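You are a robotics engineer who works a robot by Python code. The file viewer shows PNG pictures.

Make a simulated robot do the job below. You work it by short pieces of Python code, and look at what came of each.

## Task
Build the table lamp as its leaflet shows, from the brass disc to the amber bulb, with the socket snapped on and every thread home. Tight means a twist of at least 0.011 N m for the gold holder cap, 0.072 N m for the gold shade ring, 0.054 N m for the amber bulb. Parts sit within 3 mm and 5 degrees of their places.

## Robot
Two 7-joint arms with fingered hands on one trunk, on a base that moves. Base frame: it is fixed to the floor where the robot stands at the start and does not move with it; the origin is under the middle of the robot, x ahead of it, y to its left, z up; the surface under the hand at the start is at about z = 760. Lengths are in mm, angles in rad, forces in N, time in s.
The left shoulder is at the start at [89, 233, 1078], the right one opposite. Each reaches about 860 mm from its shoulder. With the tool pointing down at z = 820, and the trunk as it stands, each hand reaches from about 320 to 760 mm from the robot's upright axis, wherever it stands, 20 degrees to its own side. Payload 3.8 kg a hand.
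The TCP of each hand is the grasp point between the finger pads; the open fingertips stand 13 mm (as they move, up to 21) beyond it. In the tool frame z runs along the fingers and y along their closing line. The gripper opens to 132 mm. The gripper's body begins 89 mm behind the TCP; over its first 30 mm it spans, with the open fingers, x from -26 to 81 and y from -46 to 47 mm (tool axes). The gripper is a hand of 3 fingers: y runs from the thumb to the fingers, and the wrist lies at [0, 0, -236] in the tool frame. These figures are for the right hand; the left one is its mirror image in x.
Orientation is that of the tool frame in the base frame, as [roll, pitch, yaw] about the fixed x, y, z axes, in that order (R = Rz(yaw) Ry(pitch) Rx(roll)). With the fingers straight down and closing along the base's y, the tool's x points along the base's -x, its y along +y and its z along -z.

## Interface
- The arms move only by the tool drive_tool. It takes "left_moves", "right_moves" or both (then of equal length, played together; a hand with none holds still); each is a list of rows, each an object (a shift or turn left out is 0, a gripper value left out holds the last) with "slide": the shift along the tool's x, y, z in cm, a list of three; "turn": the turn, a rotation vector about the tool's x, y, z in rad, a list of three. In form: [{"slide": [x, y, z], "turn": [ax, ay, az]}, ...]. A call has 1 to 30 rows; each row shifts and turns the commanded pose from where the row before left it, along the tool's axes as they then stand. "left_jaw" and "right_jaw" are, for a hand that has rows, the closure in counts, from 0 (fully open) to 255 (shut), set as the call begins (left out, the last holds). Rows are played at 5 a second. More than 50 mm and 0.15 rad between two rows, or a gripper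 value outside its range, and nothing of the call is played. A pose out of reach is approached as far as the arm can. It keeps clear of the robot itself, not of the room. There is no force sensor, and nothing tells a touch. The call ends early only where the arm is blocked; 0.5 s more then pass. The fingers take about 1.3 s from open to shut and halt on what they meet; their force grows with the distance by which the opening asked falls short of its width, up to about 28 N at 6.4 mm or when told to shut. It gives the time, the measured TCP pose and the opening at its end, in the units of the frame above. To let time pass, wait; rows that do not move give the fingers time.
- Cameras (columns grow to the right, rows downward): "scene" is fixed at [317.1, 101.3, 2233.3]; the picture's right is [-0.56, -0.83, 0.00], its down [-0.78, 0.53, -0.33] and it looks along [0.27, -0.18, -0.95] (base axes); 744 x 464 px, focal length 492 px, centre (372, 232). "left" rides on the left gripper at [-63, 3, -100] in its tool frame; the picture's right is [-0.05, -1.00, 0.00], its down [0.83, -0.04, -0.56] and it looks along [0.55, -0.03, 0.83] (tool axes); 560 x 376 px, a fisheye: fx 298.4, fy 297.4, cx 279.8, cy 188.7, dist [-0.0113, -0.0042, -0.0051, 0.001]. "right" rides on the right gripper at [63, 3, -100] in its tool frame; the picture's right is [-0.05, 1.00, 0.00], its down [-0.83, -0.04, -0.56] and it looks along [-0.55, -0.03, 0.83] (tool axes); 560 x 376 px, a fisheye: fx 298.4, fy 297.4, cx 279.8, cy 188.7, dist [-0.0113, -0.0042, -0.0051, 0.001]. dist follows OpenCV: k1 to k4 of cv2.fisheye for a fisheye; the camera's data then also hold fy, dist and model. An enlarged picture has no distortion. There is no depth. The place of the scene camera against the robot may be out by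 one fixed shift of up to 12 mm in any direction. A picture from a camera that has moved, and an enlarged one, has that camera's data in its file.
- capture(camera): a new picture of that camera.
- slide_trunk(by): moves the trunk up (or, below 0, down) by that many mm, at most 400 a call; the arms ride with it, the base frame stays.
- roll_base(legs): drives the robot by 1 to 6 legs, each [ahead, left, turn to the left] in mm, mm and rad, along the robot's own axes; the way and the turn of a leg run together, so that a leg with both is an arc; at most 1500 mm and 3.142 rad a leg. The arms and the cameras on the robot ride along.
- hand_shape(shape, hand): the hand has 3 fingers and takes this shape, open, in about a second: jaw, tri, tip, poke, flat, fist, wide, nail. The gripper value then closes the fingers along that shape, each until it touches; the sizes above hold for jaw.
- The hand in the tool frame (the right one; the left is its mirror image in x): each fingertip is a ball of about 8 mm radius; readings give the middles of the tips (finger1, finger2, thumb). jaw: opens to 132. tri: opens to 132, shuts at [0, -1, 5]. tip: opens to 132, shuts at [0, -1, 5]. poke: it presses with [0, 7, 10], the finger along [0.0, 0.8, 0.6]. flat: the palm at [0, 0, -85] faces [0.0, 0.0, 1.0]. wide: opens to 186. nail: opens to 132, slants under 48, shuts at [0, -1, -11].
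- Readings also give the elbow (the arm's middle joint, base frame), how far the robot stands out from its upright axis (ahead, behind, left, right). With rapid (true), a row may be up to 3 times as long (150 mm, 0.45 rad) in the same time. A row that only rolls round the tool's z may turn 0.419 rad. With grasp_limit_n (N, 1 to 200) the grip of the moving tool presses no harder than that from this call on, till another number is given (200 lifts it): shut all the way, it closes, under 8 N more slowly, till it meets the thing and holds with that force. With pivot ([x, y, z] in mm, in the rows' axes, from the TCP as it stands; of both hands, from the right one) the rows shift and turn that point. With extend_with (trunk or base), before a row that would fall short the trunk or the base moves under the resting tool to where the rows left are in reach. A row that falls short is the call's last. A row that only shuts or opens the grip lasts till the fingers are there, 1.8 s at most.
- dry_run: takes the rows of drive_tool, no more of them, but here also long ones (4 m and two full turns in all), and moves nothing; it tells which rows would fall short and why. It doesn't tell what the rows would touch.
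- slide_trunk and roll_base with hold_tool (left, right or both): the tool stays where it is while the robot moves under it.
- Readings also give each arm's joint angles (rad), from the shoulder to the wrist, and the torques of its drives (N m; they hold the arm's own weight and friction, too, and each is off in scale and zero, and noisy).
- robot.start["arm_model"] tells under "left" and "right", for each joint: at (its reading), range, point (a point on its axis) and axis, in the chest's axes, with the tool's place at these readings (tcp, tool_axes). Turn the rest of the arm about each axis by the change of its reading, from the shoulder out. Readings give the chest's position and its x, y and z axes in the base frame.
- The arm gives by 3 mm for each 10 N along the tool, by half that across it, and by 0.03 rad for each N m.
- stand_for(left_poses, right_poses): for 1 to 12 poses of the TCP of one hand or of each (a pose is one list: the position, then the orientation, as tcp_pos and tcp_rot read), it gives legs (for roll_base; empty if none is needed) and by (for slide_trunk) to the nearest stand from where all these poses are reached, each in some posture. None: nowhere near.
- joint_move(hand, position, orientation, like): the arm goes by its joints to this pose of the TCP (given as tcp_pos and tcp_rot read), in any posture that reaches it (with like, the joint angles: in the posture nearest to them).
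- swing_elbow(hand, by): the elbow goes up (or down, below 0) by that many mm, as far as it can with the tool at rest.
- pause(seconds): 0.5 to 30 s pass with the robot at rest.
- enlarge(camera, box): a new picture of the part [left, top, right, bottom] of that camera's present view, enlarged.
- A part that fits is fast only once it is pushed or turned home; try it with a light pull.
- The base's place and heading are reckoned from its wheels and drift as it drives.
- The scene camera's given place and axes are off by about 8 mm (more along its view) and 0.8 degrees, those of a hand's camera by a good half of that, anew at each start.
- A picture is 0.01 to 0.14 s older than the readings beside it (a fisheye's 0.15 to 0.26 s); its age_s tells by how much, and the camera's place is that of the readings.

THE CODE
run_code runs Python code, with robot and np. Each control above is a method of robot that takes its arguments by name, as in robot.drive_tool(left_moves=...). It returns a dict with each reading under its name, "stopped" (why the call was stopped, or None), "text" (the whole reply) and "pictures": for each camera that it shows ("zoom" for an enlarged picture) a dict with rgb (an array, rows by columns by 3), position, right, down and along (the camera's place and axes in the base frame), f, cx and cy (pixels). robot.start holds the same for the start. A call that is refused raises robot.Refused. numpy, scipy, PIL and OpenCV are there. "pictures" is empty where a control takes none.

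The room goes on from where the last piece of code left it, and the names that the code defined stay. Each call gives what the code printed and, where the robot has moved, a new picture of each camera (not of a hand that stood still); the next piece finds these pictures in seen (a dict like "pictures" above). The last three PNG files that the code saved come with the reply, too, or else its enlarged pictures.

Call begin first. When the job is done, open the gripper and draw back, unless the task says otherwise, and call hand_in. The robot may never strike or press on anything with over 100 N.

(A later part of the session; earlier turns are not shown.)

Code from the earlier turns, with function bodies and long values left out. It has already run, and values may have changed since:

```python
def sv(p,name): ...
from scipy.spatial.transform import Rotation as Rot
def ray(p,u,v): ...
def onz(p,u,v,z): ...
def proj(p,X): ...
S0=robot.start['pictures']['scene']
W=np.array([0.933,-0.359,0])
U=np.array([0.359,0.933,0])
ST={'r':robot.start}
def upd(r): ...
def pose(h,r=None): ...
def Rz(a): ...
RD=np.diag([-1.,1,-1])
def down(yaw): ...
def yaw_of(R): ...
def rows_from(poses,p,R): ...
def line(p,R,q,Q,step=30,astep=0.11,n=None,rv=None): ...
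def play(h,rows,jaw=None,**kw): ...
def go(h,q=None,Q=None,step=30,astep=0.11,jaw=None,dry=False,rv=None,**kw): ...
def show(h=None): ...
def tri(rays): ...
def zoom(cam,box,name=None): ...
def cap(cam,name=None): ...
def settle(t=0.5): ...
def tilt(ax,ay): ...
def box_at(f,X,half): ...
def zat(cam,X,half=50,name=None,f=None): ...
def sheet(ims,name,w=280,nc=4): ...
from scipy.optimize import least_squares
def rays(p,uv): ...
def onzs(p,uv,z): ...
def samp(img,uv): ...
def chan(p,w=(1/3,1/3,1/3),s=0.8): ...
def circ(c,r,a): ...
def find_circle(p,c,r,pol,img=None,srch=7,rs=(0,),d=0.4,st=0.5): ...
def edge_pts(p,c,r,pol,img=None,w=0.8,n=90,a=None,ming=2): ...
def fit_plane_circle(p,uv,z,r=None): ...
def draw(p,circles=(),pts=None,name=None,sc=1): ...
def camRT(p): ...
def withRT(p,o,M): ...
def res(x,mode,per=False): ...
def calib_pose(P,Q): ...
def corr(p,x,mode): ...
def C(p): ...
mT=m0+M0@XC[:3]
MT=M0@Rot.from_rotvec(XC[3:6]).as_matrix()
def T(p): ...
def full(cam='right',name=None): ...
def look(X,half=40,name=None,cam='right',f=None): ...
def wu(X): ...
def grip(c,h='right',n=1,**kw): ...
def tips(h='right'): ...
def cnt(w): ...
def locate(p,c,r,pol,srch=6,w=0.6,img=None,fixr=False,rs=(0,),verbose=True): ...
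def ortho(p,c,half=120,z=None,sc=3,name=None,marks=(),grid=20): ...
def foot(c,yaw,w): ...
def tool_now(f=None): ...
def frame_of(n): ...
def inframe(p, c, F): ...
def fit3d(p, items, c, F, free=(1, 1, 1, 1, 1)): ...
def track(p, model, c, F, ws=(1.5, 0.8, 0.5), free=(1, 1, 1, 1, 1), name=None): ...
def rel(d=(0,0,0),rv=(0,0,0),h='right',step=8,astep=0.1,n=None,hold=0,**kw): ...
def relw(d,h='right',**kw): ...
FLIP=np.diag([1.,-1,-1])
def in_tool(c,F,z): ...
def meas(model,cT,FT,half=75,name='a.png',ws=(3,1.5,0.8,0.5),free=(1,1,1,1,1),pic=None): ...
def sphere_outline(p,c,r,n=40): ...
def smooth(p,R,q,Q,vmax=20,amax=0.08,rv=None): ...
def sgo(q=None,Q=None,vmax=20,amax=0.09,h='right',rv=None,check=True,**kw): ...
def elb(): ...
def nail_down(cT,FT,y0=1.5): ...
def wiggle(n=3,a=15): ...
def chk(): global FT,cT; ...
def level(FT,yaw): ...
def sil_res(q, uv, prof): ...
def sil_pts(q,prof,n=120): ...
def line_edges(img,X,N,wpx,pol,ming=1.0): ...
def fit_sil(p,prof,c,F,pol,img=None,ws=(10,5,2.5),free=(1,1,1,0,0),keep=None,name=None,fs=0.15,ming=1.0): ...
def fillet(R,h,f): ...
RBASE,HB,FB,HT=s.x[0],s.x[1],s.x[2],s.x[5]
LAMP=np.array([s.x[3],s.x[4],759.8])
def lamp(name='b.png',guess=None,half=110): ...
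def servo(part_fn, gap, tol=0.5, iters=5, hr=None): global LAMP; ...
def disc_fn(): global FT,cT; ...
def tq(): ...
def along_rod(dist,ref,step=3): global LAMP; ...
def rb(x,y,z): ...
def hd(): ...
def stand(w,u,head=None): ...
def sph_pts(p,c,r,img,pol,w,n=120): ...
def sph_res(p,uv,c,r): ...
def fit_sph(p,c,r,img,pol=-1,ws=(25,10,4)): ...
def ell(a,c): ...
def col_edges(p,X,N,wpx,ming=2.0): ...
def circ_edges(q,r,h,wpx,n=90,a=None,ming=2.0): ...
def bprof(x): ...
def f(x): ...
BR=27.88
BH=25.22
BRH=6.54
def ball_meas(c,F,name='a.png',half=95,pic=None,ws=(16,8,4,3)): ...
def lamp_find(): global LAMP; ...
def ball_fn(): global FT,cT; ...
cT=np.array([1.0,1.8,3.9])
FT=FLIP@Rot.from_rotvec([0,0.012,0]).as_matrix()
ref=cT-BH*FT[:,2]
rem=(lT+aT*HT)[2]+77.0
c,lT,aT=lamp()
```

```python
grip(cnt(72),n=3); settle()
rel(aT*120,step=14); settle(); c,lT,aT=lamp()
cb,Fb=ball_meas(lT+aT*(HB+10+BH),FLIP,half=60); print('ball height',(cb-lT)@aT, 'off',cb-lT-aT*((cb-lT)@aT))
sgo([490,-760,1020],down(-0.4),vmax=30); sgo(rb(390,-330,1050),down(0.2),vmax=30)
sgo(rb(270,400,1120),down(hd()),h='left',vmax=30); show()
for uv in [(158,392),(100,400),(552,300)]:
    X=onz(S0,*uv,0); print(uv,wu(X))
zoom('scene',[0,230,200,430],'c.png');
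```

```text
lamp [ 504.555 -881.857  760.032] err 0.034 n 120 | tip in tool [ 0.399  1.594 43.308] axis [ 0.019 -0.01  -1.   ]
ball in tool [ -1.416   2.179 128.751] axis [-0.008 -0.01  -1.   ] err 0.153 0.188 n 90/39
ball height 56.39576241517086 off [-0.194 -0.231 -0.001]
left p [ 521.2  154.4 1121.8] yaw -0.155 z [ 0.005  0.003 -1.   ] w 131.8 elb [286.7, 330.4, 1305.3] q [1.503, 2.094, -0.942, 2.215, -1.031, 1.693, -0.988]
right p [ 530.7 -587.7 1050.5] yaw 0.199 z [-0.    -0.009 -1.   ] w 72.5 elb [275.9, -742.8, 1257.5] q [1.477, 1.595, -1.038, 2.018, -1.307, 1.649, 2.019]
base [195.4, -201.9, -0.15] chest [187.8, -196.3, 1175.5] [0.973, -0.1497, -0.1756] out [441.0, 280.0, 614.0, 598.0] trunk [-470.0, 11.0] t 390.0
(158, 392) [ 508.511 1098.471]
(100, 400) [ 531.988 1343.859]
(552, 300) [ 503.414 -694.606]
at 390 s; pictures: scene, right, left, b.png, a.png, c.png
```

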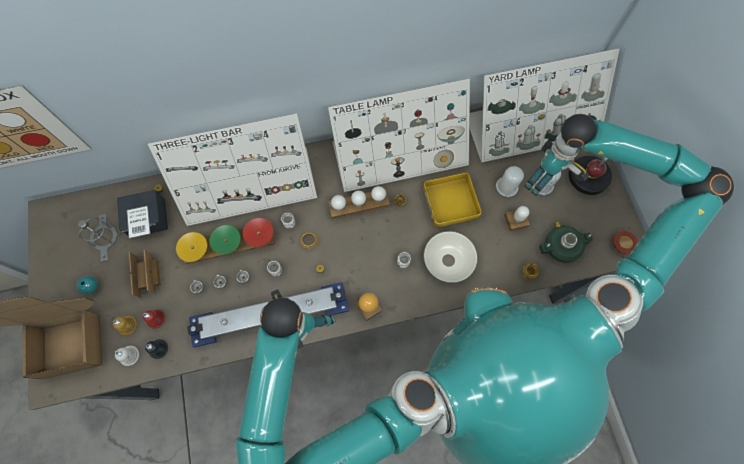

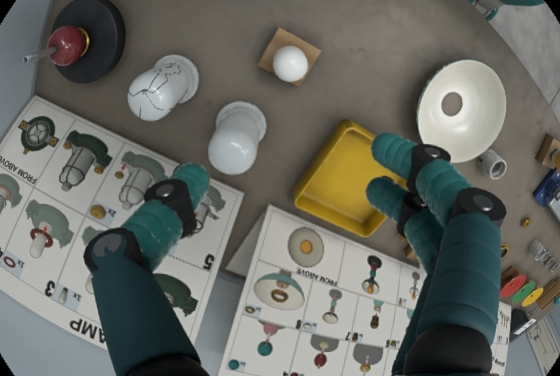

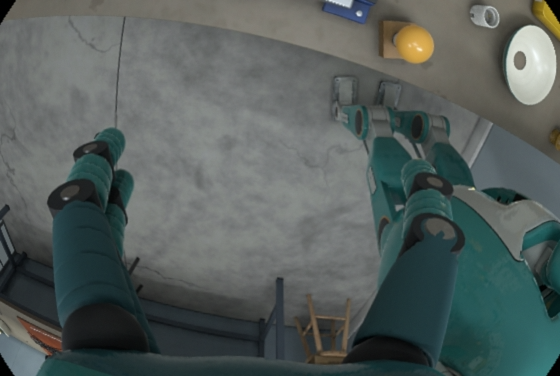

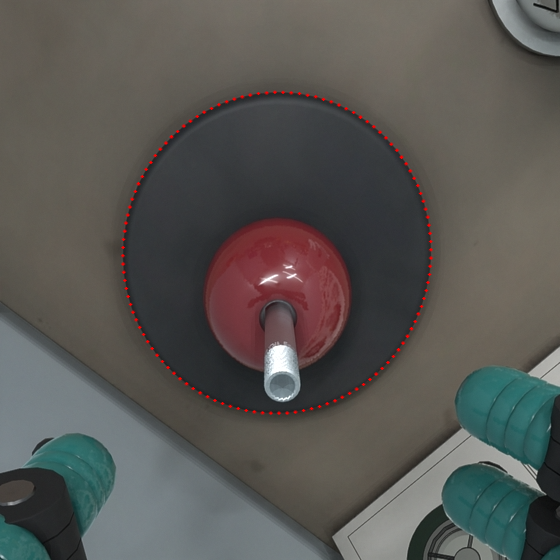

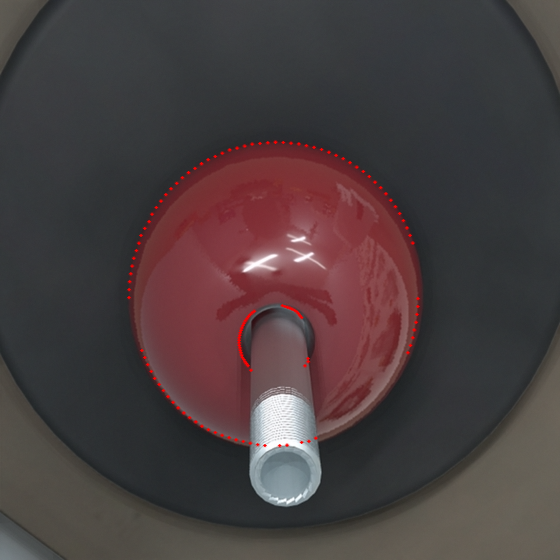

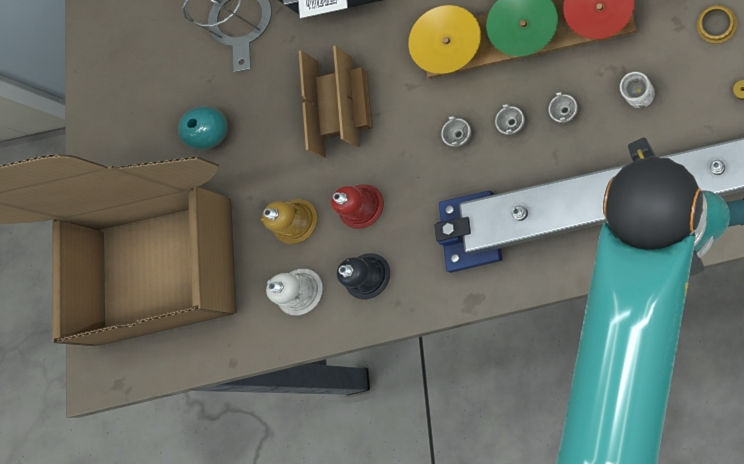

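```python
sgo(rb(380,-330,1130),down(0.3),vmax=30)
stand(250,900); show()
f1=full(name='a.png'); S1=zoom('scene',[0,220,180,400],'b.png')
```

```text
base [556.2, 715.6, -0.163] [262.034 867.331] [435.0, 280.0, 614.0, 589.0]
left p [ 884.8 1066.6 1121.3] yaw -0.158 z [ 0.004  0.001 -1.   ] w 131.8 elb [647.1, 1246.3, 1304.9] q [1.503, 2.093, -0.942, 2.213, -1.03, 1.693, -0.99]
right p [ 881.8  327.9 1129.1] yaw 0.301 z [ 0.003  0.003 -1.   ] w 72.5 elb [637.2, 181.0, 1276.6] q [1.606, 1.583, -0.948, 1.929, -1.192, 1.838, 1.918]
base [556.2, 715.6, -0.163] chest [548.3, 718.9, 1173.9] [0.9722, -0.1555, -0.1753] out [435.0, 280.0, 614.0, 589.0] trunk [-470.0, 11.0] t 400.3
at 400 s; pictures: scene, right, left, a.png, b.png
```

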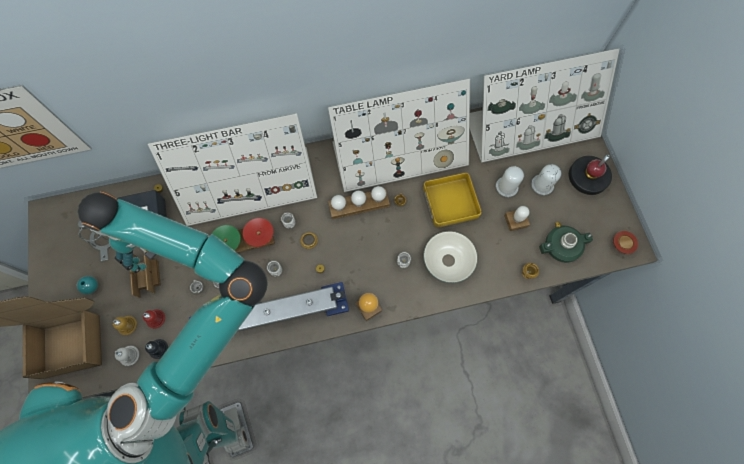

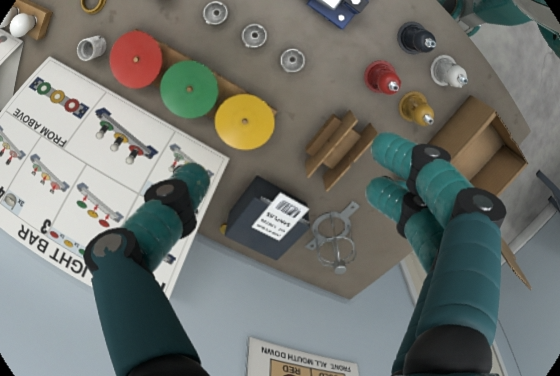

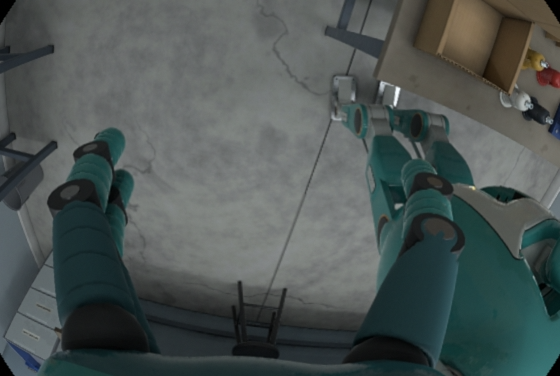

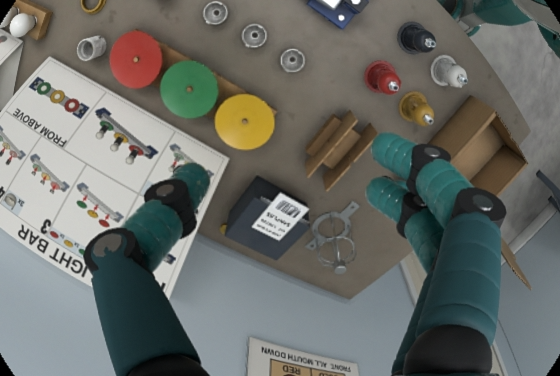

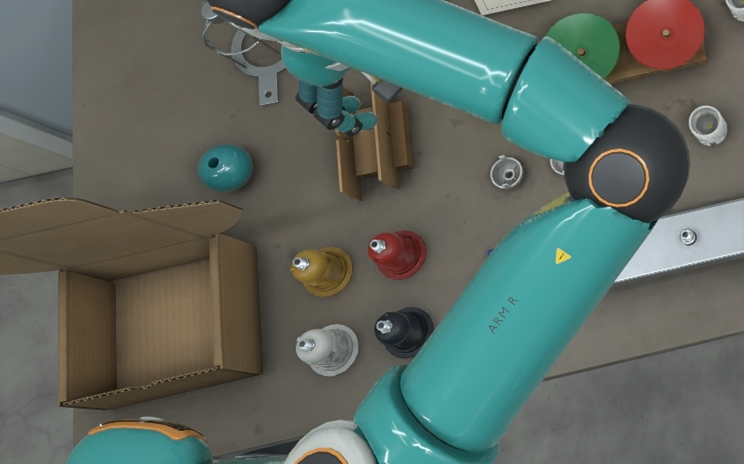

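```python
stand(252,1010)
sgo([1000,490,1100],down(1.2),vmax=30,amax=0.14); settle(); elb(); F1=full(); A1=look([1030,680,850],110,'a.png',f=F1)
sgo([1090,560,1090],down(1.7),vmax=30,amax=0.14); settle(); elb(); F2=full(); A2=look([1030,680,850],120,'b.png',f=F2)
```

```text
STOPPED: stopped in leg 1: the robot was blocked (the scanner: something stands in the base's way); the commanded pose is now the measured one
base [570.1, 764.7, -0.158] [257.376 918.131] [435.0, 280.0, 615.0, 589.0]
elbow wu [626.227 558.873] q [1.754, 1.121, -1.121, 1.682, -1.325, 1.789, 1.204]
elbow wu [655.703 669.616] q [1.817, 0.759, -1.164, 1.223, -1.447, 1.787, 0.592]
at 409 s; pictures: scene, right, left, a.png, b.png
```

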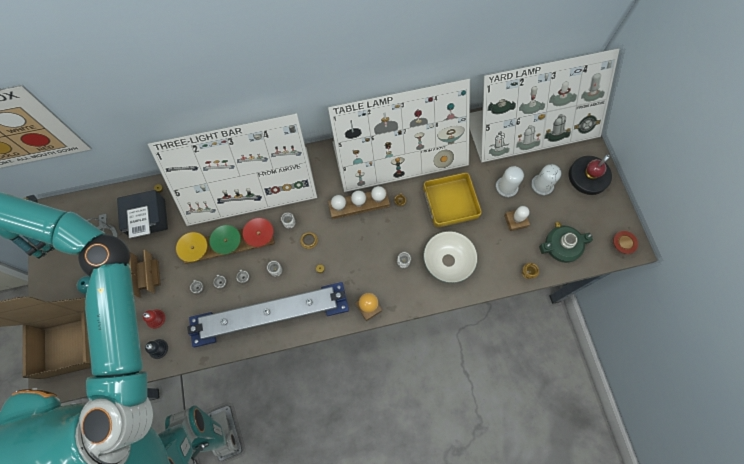

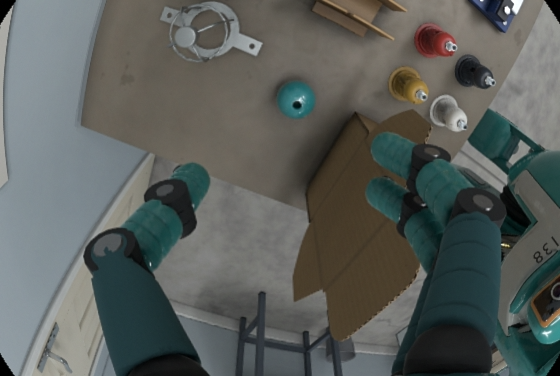

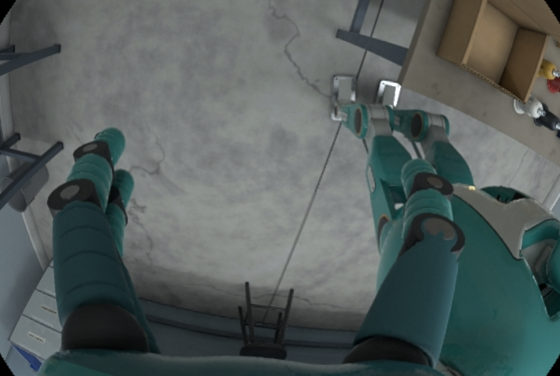

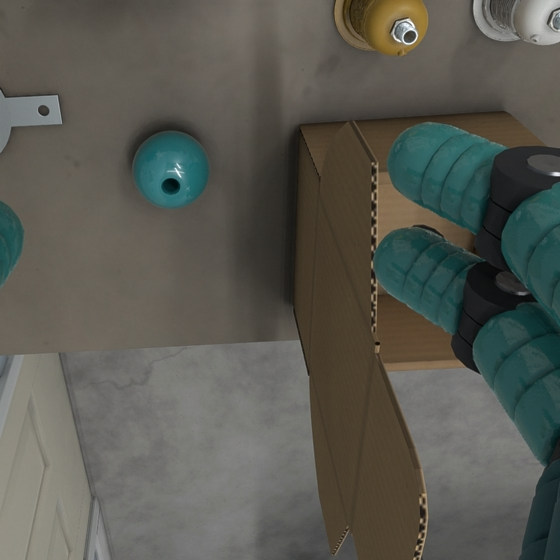

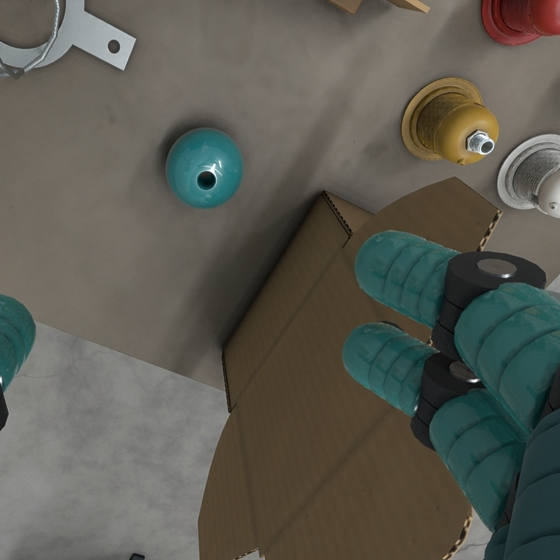

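```python
class Stop(Exception): pass
def upd(r):
    if 'left_tcp_pos' in r: ST['r']=r
    if r.get('stopped'): print('STOPPED:',r['stopped']); raise Stop(r['stopped'])
    return r
for nm,a,b in [('ball',(171,169),(205,168)),('hole',(171,186),(206,180)),('flap1',(352,122),(457,178)),('flap2',(375,163),(500,212)),('boxtop',(320,178),(353,236)),('boxbot',(301,126),(324,191)),('far top',(309,374),(230,411))]:
    X,e=tri([ray(A1,*a),ray(A2,*b)]); print(nm,X,wu(X),np.round(e,1))
    if nm=='ball': TB=X
X,e=tri([ray(A1,424,495),ray(F2,419,277)]); print('flap3',X,wu(X),e)
print(wu(pose('right')[0]))
for z in (800,):
    print(robot.stand_for(right_poses=[[TB[0],TB[1],zz,np.pi,0,np.pi+1.2] for zz in (790,900,1080)])['text'])
```

```text
ball [1066.643  614.807  781.018] [774.462 956.54 ] [0.2 0.2]
hole [1066.958  615.945  804.93 ] [774.348 957.715] [0.3 0.3]
flap1 [948.243 573.112 905.559] [678.963 875.133] [0.3 0.3]
flap2 [948.265 573.248 951.685] [678.935 875.267] [0. 0.]
boxtop [970.946 631.691 844.237] [679.115 937.937] [0.8 0.8]
boxbot [970.498 632.27  758.436] [678.49  938.317] [0.4 0.4]
far top [1030.007  789.834  841.238] [ 677.446 1106.687] [0.1 0.1]
flap3 [ 977.172  657.221 1057.226] [675.759 963.992] [3.2738919515229585, 3.2738919515229528]
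[817.976 914.042]
legs: []
by: -100.0
at 409 s; pictures: scene
```

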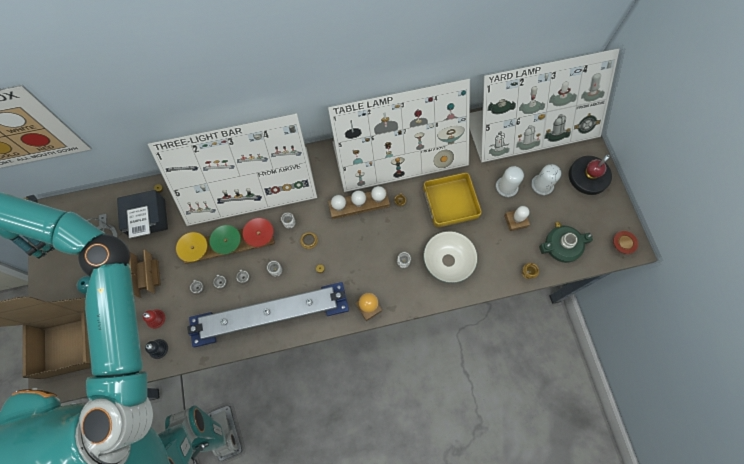

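```python
LID=np.array([678*W+u*U+[0,0,z] for u in np.arange(935,1111,5) for z in np.arange(840,1061,5)]+[678*W+u*U+[0,0,z] for u in np.arange(872,936,5) for z in np.arange(840,1040,5)])
def segd(P,a,b):
    t=np.clip((P-a)@(b-a)/((b-a)@(b-a)),0,1); return np.linalg.norm(P-a-t[:,None]*(b-a),axis=1).min()
def clr():
    p,R=pose('right'); wr=p-236*R[:,2]; e=np.array(ST['r']['right_elbow'])
    print('z %.0f forearm axis to lid %.0f, hand axis %.0f'%(p[2],segd(LID,wr,e),segd(LID,wr,p)),'elbow',wu(e),e[2],ST['r']['right_joint angles'])
    return segd(LID,wr,e)
Qt=Rot.from_rotvec(W*0.24).as_matrix()@down(2.77); print(Qt[:,2]@U,Qt[:,0]@W)
TB=np.array([1066.8,615.3,783])
sgo(TB+[0,0,300]-U*30+W*10,Qt,vmax=20,amax=0.12); clr()
for z in (1020,960,900,850):
    sgo([TB[0],TB[1],z]-U*(z-783)*0.15,Qt,vmax=20)
    if clr()<80: break
settle()
t,R=tool_now(); z=look(TB,70,'a.png'); X=z
```

```text
0.23755431604233124 0.9996758146705343
z 1084 forearm axis to lid 270, hand axis 108 elbow [652.201 616.64 ] 1227.8 [1.669, 0.894, -1.0, 1.506, -1.403, 1.628, -0.347]
z 1020 forearm axis to lid 224, hand axis 98 elbow [650.624 599.859] 1194.4 [1.55, 0.915, -1.031, 1.609, -1.475, 1.527, -0.33]
z 958 forearm axis to lid 171, hand axis 96 elbow [651.837 603.111] 1164.0 [1.463, 0.873, -1.08, 1.62, -1.562, 1.433, -0.323]
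z 902 forearm axis to lid 128, hand axis 98 elbow [651.907 612.671] 1137.3 [1.391, 0.812, -1.129, 1.574, -1.642, 1.349, -0.339]
z 850 forearm axis to lid 93, hand axis 97 elbow [646.321 624.125] 1108.0 [1.332, 0.754, -1.171, 1.518, -1.709, 1.274, -0.356]
at 417 s; pictures: scene, right, a.png
```

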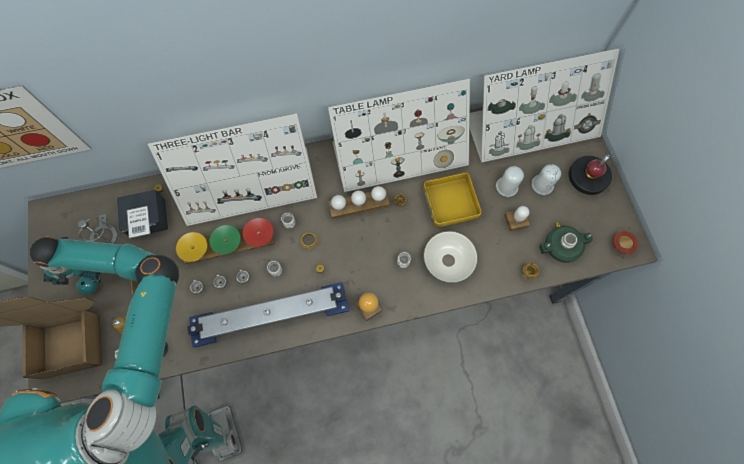

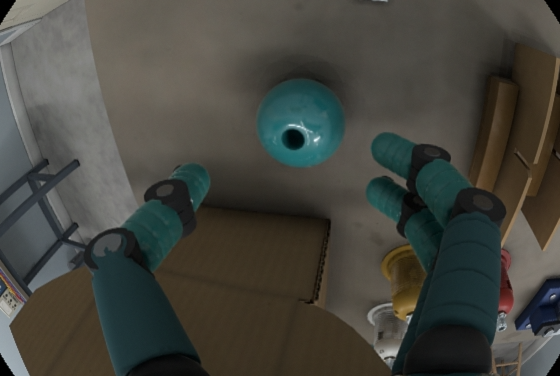

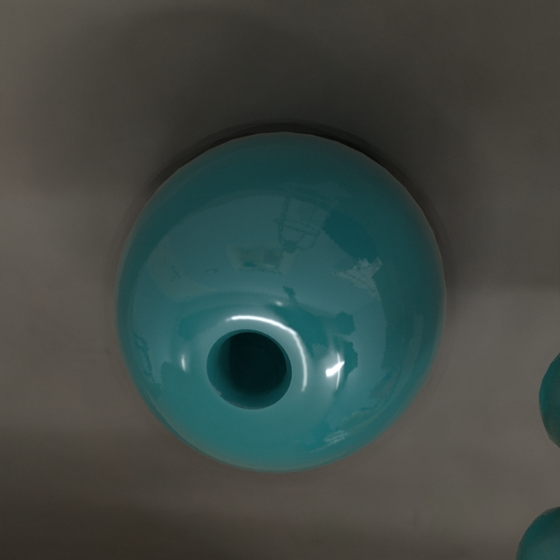

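```python
t,R=tool_now(); cT,FT=ball_meas(R.T@(TB-t),R.T,pic=z,ws=(25,12,5,3)); print('world',t+R@cT,R@FT[:,2])
for pp,c in ((A1,(171,169)),(A2,(205,168))):
    X=sphere_outline(pp,TB,27.5,90); N=X-X.mean(0); N/=np.linalg.norm(N,axis=1,keepdims=True); uv=col_edges(pp,X,N,6)
    for zc in (783,785.2):
        s=least_squares(lambda x: sph_res(pp,uv,np.array([x[0],x[1],zc]),x[2]),[*TB[:2],27],loss='cauchy',f_scale=0.2); print(zc,s.x)
```

```text
ball in tool [ 0.631  9.547 66.355] axis [-0.006 -0.235 -0.972] err 0.063 0.048 n 111/88
world [1066.123  613.924  783.86 ] [-0.006 -0.001  1.   ]
783 [1066.462  614.681   27.714]
785.2 [1065.983  613.705   27.57 ]
783 [1067.3    614.737   27.772]
785.2 [1067.477  614.081   27.624]
at 417 s; pictures: a.png
```

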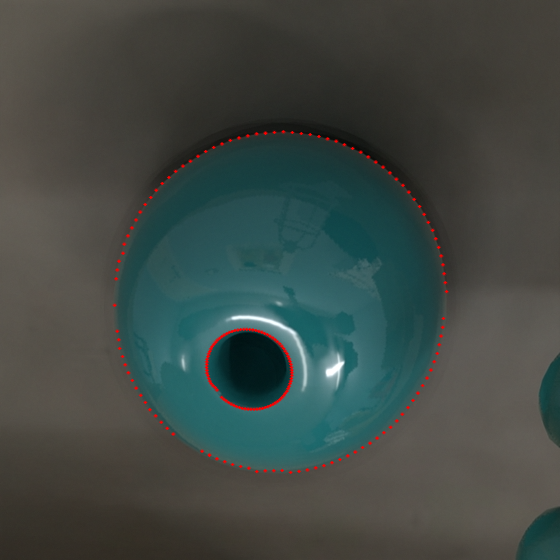

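```python
rel(cT-[0,1.5,30],step=8); settle(); clr(); cT,FT=ball_meas([0,1.5,30],FT)
rel(cT-[0,1.5,12],step=6); settle(); clr(); cT,FT=ball_meas([0,1.5,12],FT)
rel(cT-[0.3,1.5,4],step=4); settle(); clr(); cT,FT=ball_meas([0,1.5,4],FT); print('up in tool',pose('right')[1].T[:,2])
grip(255,n=3,grasp_limit_n=20); settle(); print(ST['r']['right_grip_width'],tips().tolist()); cT,FT=ball_meas(cT,FT)
relw([0,0,10],step=4); settle(); print(ST['r']['right_grip_width'],tips().tolist()); cT,FT=ball_meas(cT,FT,name='b.png'); ZT0=ST['z']
```

```text
z 814 forearm axis to lid 80, hand axis 98 elbow [641.663 627.045] 1090.8 [1.283, 0.717, -1.199, 1.468, -1.751, 1.216, -0.382]
ball in tool [-0.034  0.541 29.865] axis [-0.016 -0.236 -0.971] err 0.088 0.072 n 103/87
z 795 forearm axis to lid 75, hand axis 97 elbow [641.547 635.141] 1083.0 [1.267, 0.686, -1.213, 1.428, -1.77, 1.192, -0.393]
ball in tool [ 0.493  1.517 10.568] axis [-0.009 -0.235 -0.972] err 0.064 0.053 n 109/85
z 789 forearm axis to lid 73, hand axis 97 elbow [639.838 640.696] 1074.1 [1.262, 0.675, -1.218, 1.415, -1.775, 1.183, -0.398]
ball in tool [0.385 1.178 4.808] axis [-0.006 -0.234 -0.972] err 0.069 0.042 n 111/84
up in tool [-0.001 -0.239 -0.971]
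47.4 [[11.6, 32.2, 6.0], [-12.0, 30.6, 5.3], [-0.3, -31.5, 3.8]]
ball in tool [0.576 1.965 4.157] axis [-0.001 -0.221 -0.975] err 0.057 0.033 n 113/86
47.4 [[11.6, 32.2, 6.0], [-12.0, 30.6, 5.3], [-0.3, -31.5, 3.8]]
ball in tool [0.588 1.964 4.093] axis [ 0.002 -0.219 -0.976] err 0.058 0.024 n 112/85
at 426 s; pictures: scene, right, a.png, b.png
```

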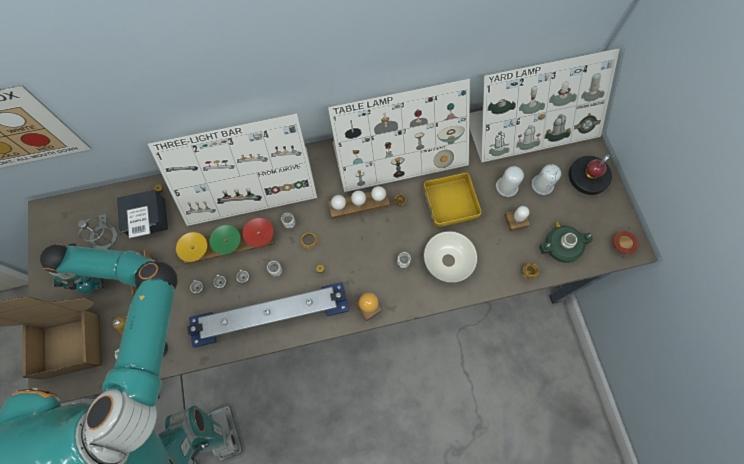

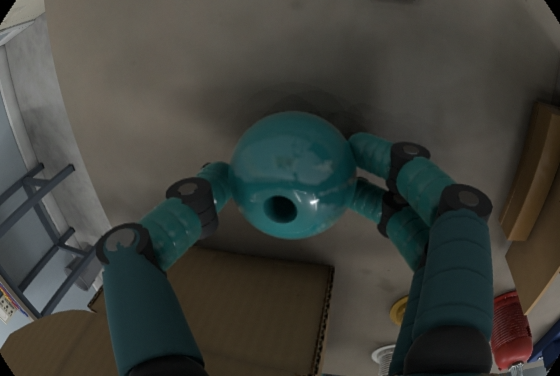

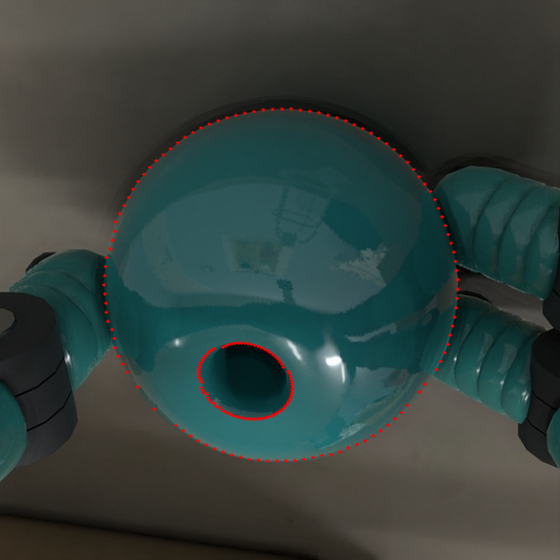

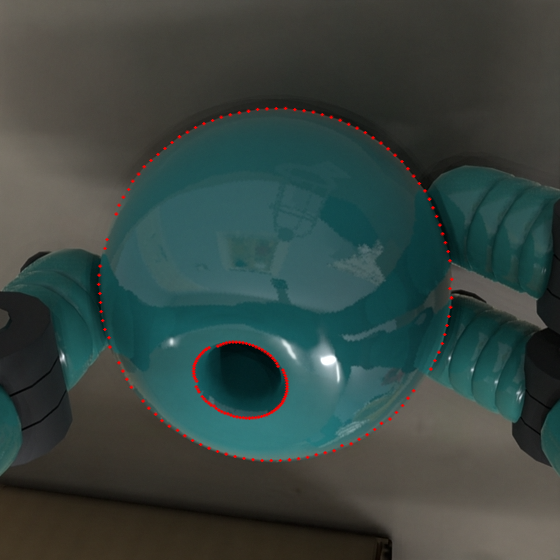

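```python
cT0,FT0=cT.copy(),FT.copy()
sgo([TB[0],TB[1],900]-U*20,vmax=20); clr(); sgo([TB[0],TB[1],1060]-U*60,vmax=22); clr()
sgo(760*W+720*U+[0,0,1080],level(FT,1.6),vmax=22,amax=0.12); elb()
sgo(rb(390,-330,1060),level(FT,0.3),vmax=22,amax=0.12); settle(); elb(); cT,FT=ball_meas(cT,FT)
stand(245,100); settle(); cT,FT=ball_meas(cT,FT)
```

```text
z 902 forearm axis to lid 127, hand axis 96 elbow [650.385 611.336] 1132.7 [1.386, 0.822, -1.124, 1.588, -1.644, 1.351, -0.337]
z 1060 forearm axis to lid 263, hand axis 99 elbow [644.289 581.247] 1215.9 [1.59, 0.991, -0.995, 1.634, -1.403, 1.587, -0.346]
elbow wu [548.964 455.128] q [1.518, 1.506, -0.981, 1.974, -1.428, 1.553, 0.667]
elbow wu [545.534 449.845] q [1.555, 1.525, -1.063, 2.142, -1.47, 1.756, 2.098]
ball in tool [0.657 1.819 4.08 ] axis [ 0.011 -0.215 -0.976] err 0.071 0.034 n 115/84
base [250.8, 7.0, -0.162] [231.483  96.568] [426.0, 280.0, 615.0, 584.0]
ball in tool [0.543 1.468 4.533] axis [ 0.011 -0.233 -0.972] err 0.102 0.038 n 108/88
at 446 s; pictures: scene, right, left, a.png
```

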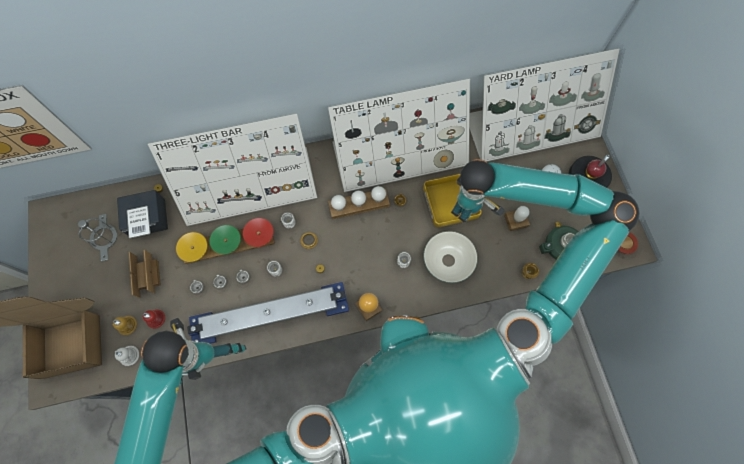

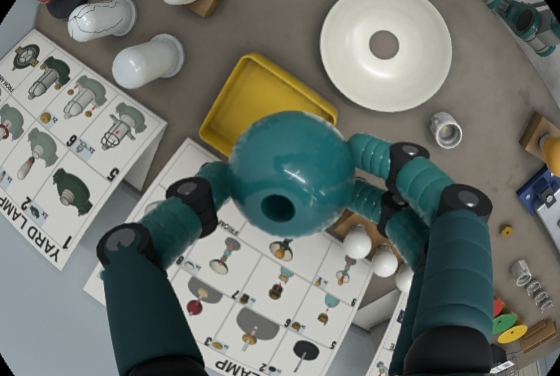

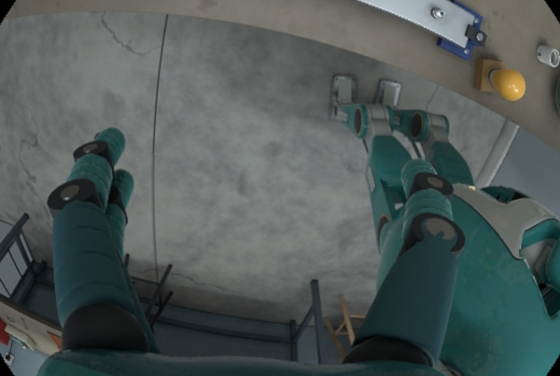

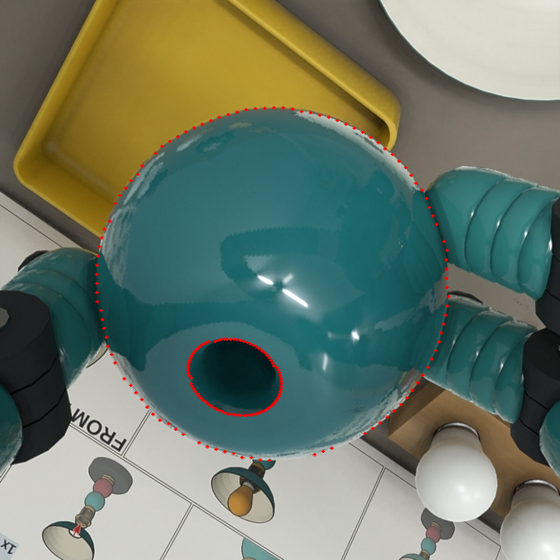

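```python
z=look([531,-328,762],50); h,r,uv=locate(z,[531,-328,762.3],20.1,-1,srch=25); h,r,uv=locate(z,[531,-328,762.3],20.1,1,srch=25); draw(z,pts=uv,name='b.png')
DR=h-np.array([530.7,-328.4,762.3]); print('drift',DR,wu(DR))
```

```text
circle [ 532.239 -317.924  762.3  ] r 17.67 n 8 med 0.138
circle [ 534.698 -323.861  762.3  ] r 20.14 n 90 med 0.027
drift [3.998 4.539 0.   ] [2.1  5.67]
at 446 s; pictures: b.png
```

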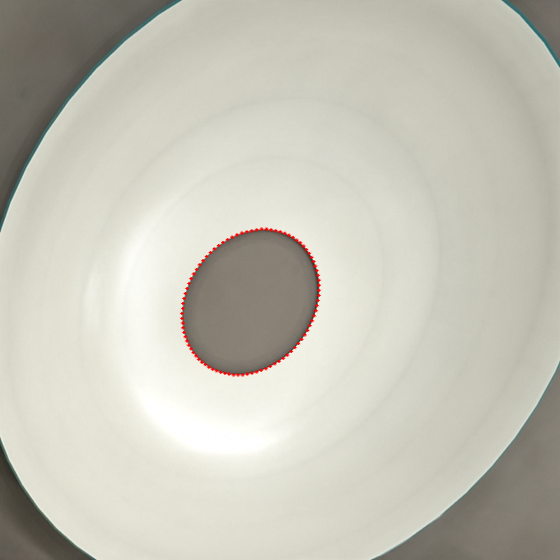

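```python
stand(256,-110); elb()
FT=FT0.copy(); cT=cT0.copy()
sgo([495,-755,990],level(FT,-0.4),vmax=22); elb()
sgo([507,-875,965],level(FT,-1.15),vmax=18); settle(); elb()
LAMP=np.array([507,-875,759.8]); c,lT,aT=lamp_find(); LAMP=c; cT,FT=ball_meas(cT,FT)
```

```text
base [201.4, -193.2, -0.163] [ 257.265 -107.953] [426.0, 280.0, 614.0, 585.0]
elbow wu [ 539.299 -566.17 ] q [1.555, 1.525, -1.063, 2.143, -1.47, 1.754, 2.098]
elbow wu [ 471.889 -612.567] q [1.274, 1.773, -1.154, 1.831, -1.529, 1.559, 2.199]
elbow wu [ 526.039 -590.446] q [1.321, 1.585, -1.264, 1.15, -1.485, 1.623, 2.435]
coarse [ 516.    -875.     782.575] 3.7035970079586757
lamp [ 515.942 -875.307  759.835] err 0.040 n 90 | tip in tool [-4.284 21.815 59.771] axis [-0.    -0.221 -0.975]
ball in tool [0.547 1.698 5.072] axis [-0.006 -0.225 -0.974] err 0.131 0.150 n 101/75
at 456 s; pictures: scene, right, left, b.png, a.png
```

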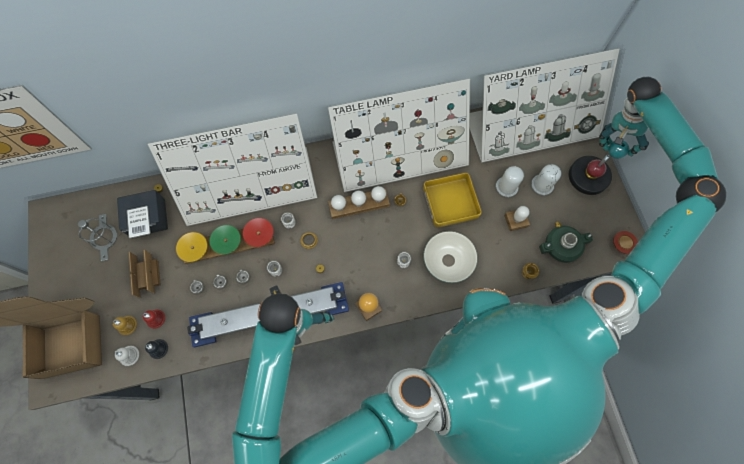

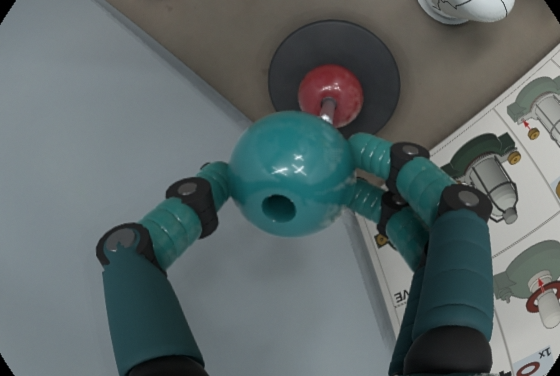

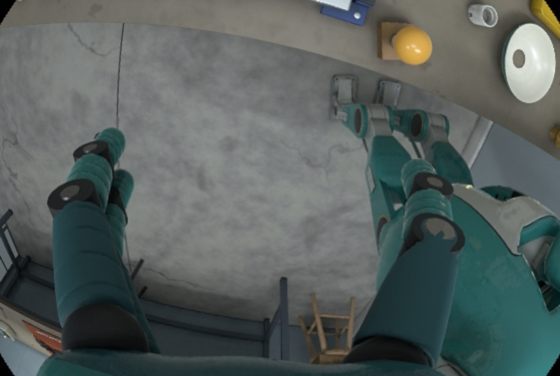

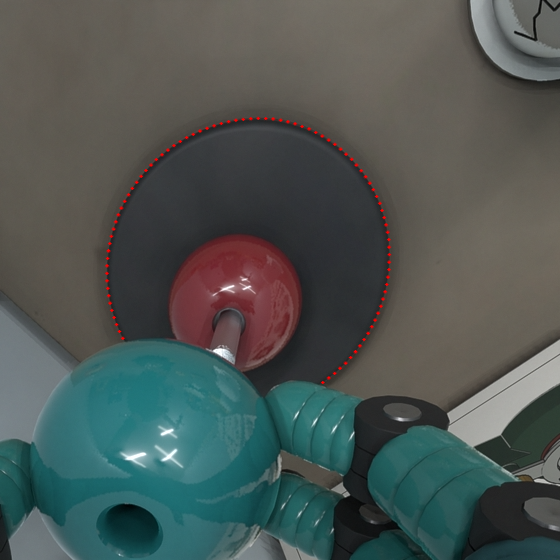

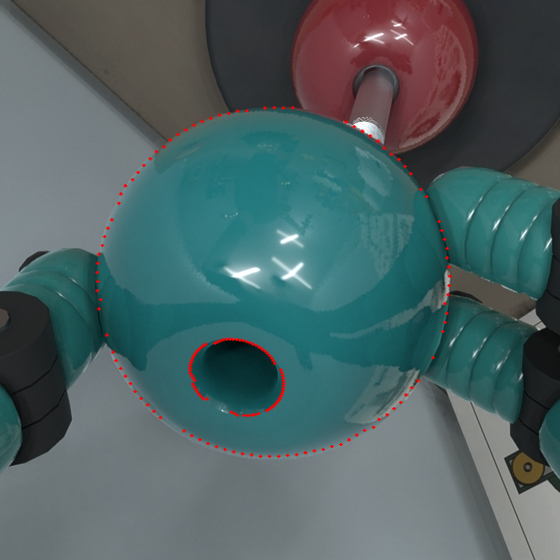

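```python
def ball_meas2(c,F,name='a.png'):
    f=T(cap('right')); z=zoom('right',box_at(f,c,95)); q=T(z); c=np.array(c,float)
    for w in (4,2.5):
        X=sphere_outline(q,c,BR,160); N=X-X.mean(0); N/=np.linalg.norm(N,axis=1,keepdims=True); uv=col_edges(q,X,N,w)
        s=least_squares(lambda x: sph_res(q,uv,np.r_[x,c[2]],BR),c[:2],loss='cauchy',f_scale=0.07); c=np.r_[s.x,c[2]]
    ok=np.abs(s.fun)<0.2; e1=np.median(np.abs(s.fun))
    for w in (6,3):
        uv2=circ_edges(inframe(q,c,F),BRH,BH,w)
        un=lambda y:F@Rot.from_rotvec([y[0],y[1],0]).as_matrix()
        s=least_squares(lambda y:np.linalg.norm(onzs(inframe(q,c,un(y)),uv2,BH)[:,:2],axis=1)-BRH,[0,0],loss='cauchy',f_scale=0.1,x_scale=[.03,.03]); F=un(s.x)
    ok2=np.abs(s.fun)<0.2
    if name: draw(q,pts=np.vstack([uv[ok],uv2[ok2]]),name=name)
    print('ball in tool',c,'axis',F[:,2],'err %.3f %.3f n %d/%d'%(e1,np.median(np.abs(s.fun)),ok.sum(),ok2.sum()))
    return c,F
cT,FT=ball_meas2(np.array([0.6,1.8,4.1]),FT0)
def ball_fn(): return cT-BH*FT[:,2],FT[:,2]
d,aT=servo(ball_fn,14,tol=2,iters=2)
cT,FT=ball_meas2(cT,FT)
d,aT=servo(ball_fn,4,tol=0.7,iters=5)
```

```text
ball in tool [0.855 1.557 4.1  ] axis [ 0.012 -0.222 -0.975] err 0.098 0.035 n 123/75
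lamp [ 515.947 -875.306  759.812] err 0.055 n 91 | tip in tool [-4.285 21.824 59.792] axis [-0.    -0.221 -0.975]
  off [-4.842 11.573 17.449] tilt [ 0.001  0.012 -0.003]
lamp [ 516.19  -875.254  759.637] err 0.047 n 94 | tip in tool [ 1.14  11.374 42.911] axis [-0.    -0.221 -0.975]
  off [0.584 1.119 0.57 ] tilt [ 0.001  0.012 -0.003]
ball in tool [0.819 1.55  4.1  ] axis [ 0.013 -0.222 -0.975] err 0.099 0.030 n 117/78
lamp [ 516.161 -875.267  759.69 ] err 0.042 n 93 | tip in tool [ 1.14  11.331 42.867] axis [-0.    -0.221 -0.975]
  off [ 0.644  3.311 10.275] tilt [ 0.     0.013 -0.003]
lamp [ 516.056 -875.559  760.68 ] err 0.050 n 89 | tip in tool [-0.193  8.495 33.521] axis [-0.001 -0.22  -0.975]
  off [-0.69   0.478  0.928] tilt [ 0.001  0.013 -0.003]
lamp [ 516.327 -875.735  759.565] err 0.051 n 91 | tip in tool [-0.143  8.34  32.276] axis [-0.001 -0.221 -0.975]
  off [-0.641  0.322 -0.317] tilt [ 0.001  0.013 -0.003]
lamp [ 516.65  -875.144  760.013] err 0.049 n 91 | tip in tool [ 0.911  7.601 32.301] axis [-0.    -0.221 -0.975]
  off [ 0.416 -0.419 -0.291] tilt [ 0.001  0.013 -0.003]
at 461 s; pictures: scene, right, a.png, b.png
```

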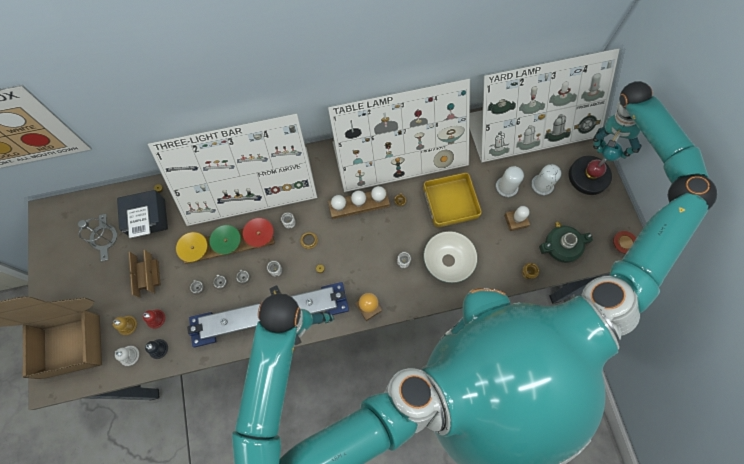

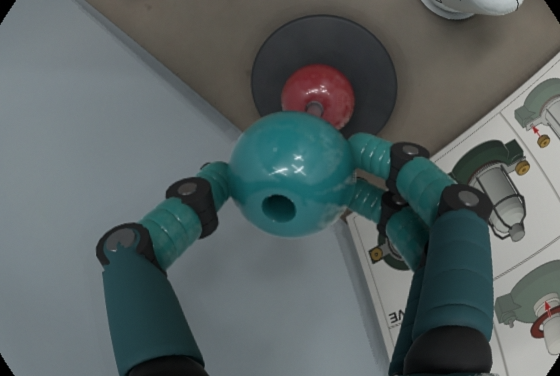

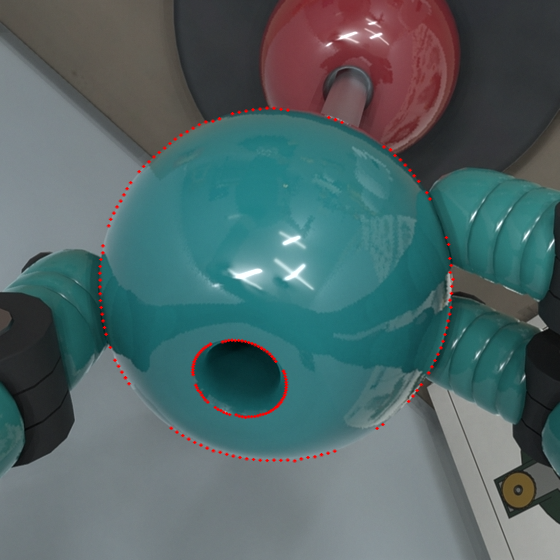

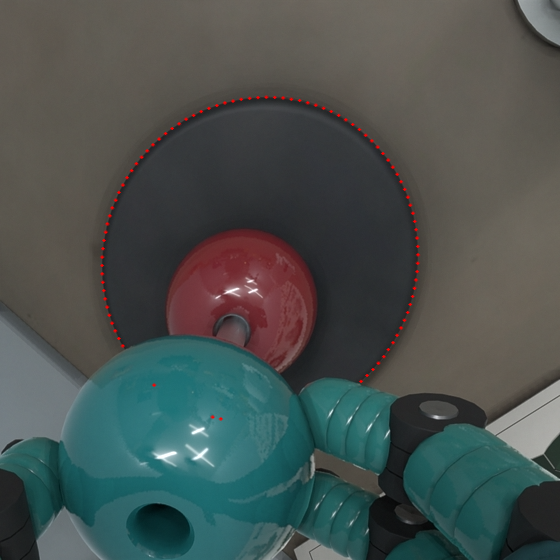

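```python
t0=tq(); ref=cT-BH*FT[:,2]
along_rod(9,ref,step=2)
if np.abs(tq()-t0)[:4].max()<1.5:
    along_rod(20,cT,step=3)
    c,lT,aT=lamp(); rem=(ref-lT)@aT-(HB+10+2*BH); print('remaining',rem)
    along_rod(rem-0.5,cT,step=3)
    c,lT,aT=lamp(); print('remaining',(ref-lT)@aT-(HB+10+2*BH))
ball_meas2(cT,FT);
```

```text
lamp [ 516.657 -875.142  760.04 ] err 0.040 n 91 | tip in tool [ 0.91   7.603 32.273] axis [-0.    -0.221 -0.975]
   lat [ 0.415 -0.328  0.074]
   dq [-0.12 -0.07  0.06  0.08 -0.02  0.   -0.01]
lamp [ 516.576 -875.285  760.135] err 0.044 n 90 | tip in tool [-0.023  5.631 23.546] axis [-0.    -0.22  -0.975]
   lat [-0.85  -0.295  0.067]
   dq [-0.84  1.27 -0.66 -0.47 -0.47 -0.09  0.01]
lamp [ 516.045 -875.492  760.704] err 0.044 n 88 | tip in tool [1.41  1.949 3.761] axis [-0.001 -0.22  -0.975]
remaining 30.18482662997198
lamp [ 516.064 -875.5    760.762] err 0.053 n 89 | tip in tool [1.396 1.95  3.702] axis [-0.001 -0.22  -0.975]
   lat [ 0.577  0.467 -0.106]
   dq [ 0.76  0.9   0.32  0.05 -0.02 -0.41  0.01]
lamp [ 517.241 -875.125  759.723] err 0.038 n 86 | tip in tool [  1.089  -6.119 -25.252] axis [-0.    -0.22  -0.975]
remaining 0.10677814935937135
ball in tool [1.029 1.43  4.1  ] axis [ 0.011 -0.217 -0.976] err 0.092 0.066 n 128/59
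at 468 s; pictures: scene, right, b.png, a.png
```

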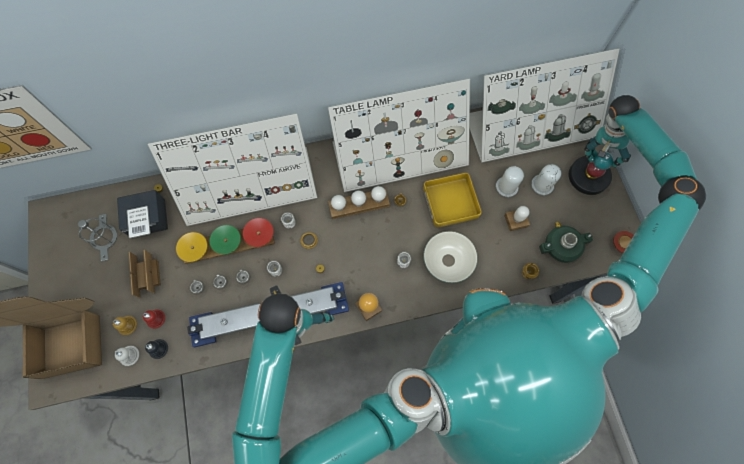

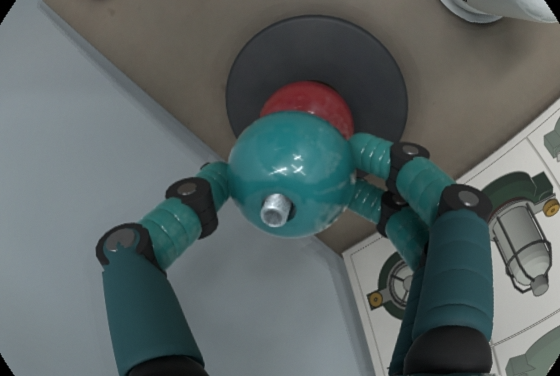

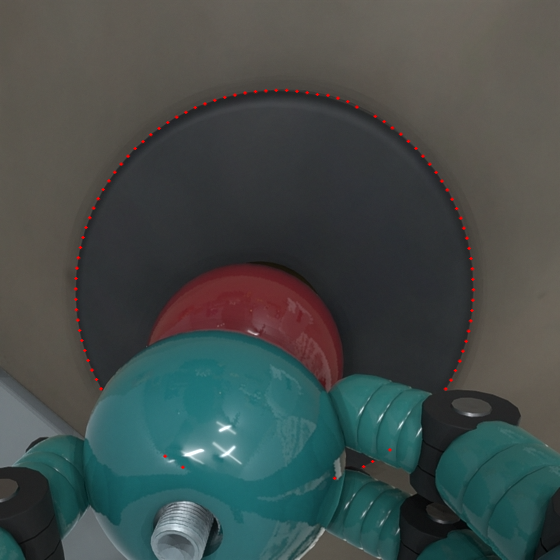

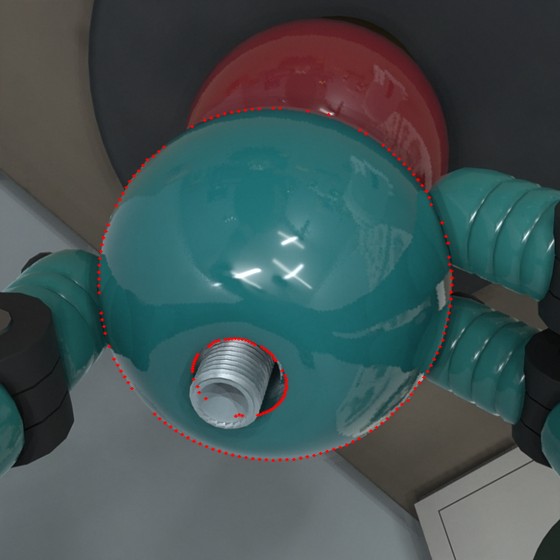

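```python
grip(cnt(74),n=3); settle()
rel(aT*90,step=12); settle(); c,lT,aT=lamp(); LAMP=c
# side view: hand in front of the lamp, leaning so that the camera looks nearly level
def viewpose(X,heading,elev,dist):
    # camera looks at X along a heading, elev rad below level
    base=np.arcsin(MT[2,2]); Q=Rz(heading)@Rot.from_rotvec([0,-(base-elev),0]).as_matrix()@RD
    v=Q@MT[:,2]; return np.array(X)-v*dist-Q@mT,Q
P,Q=viewpose(LAMP+[0,0,125],-0.95,0.42,230); print(P,Q[:,2],Q@MT[:,2])
sgo([470,-790,985],down(-0.9),vmax=25)
print(go('right',P,Q,dry=True))
```

```text
lamp [ 516.823 -875.48   759.483] err 0.051 n 102 | tip in tool [ 1.263 13.601 61.424] axis [-0.001 -0.22  -0.975]
[ 467.315 -794.206  923.79 ] [ 0.309 -0.432 -0.847] [ 0.506 -0.76  -0.408]
every row is in reach
right fingertips at the last pose, as now bent (base frame): [[500.0, -762.0, 914.0], [512.0, -779.0, 926.0], [431.0, -823.0, 920.0]]
at 474 s; pictures: scene, right, b.png
```

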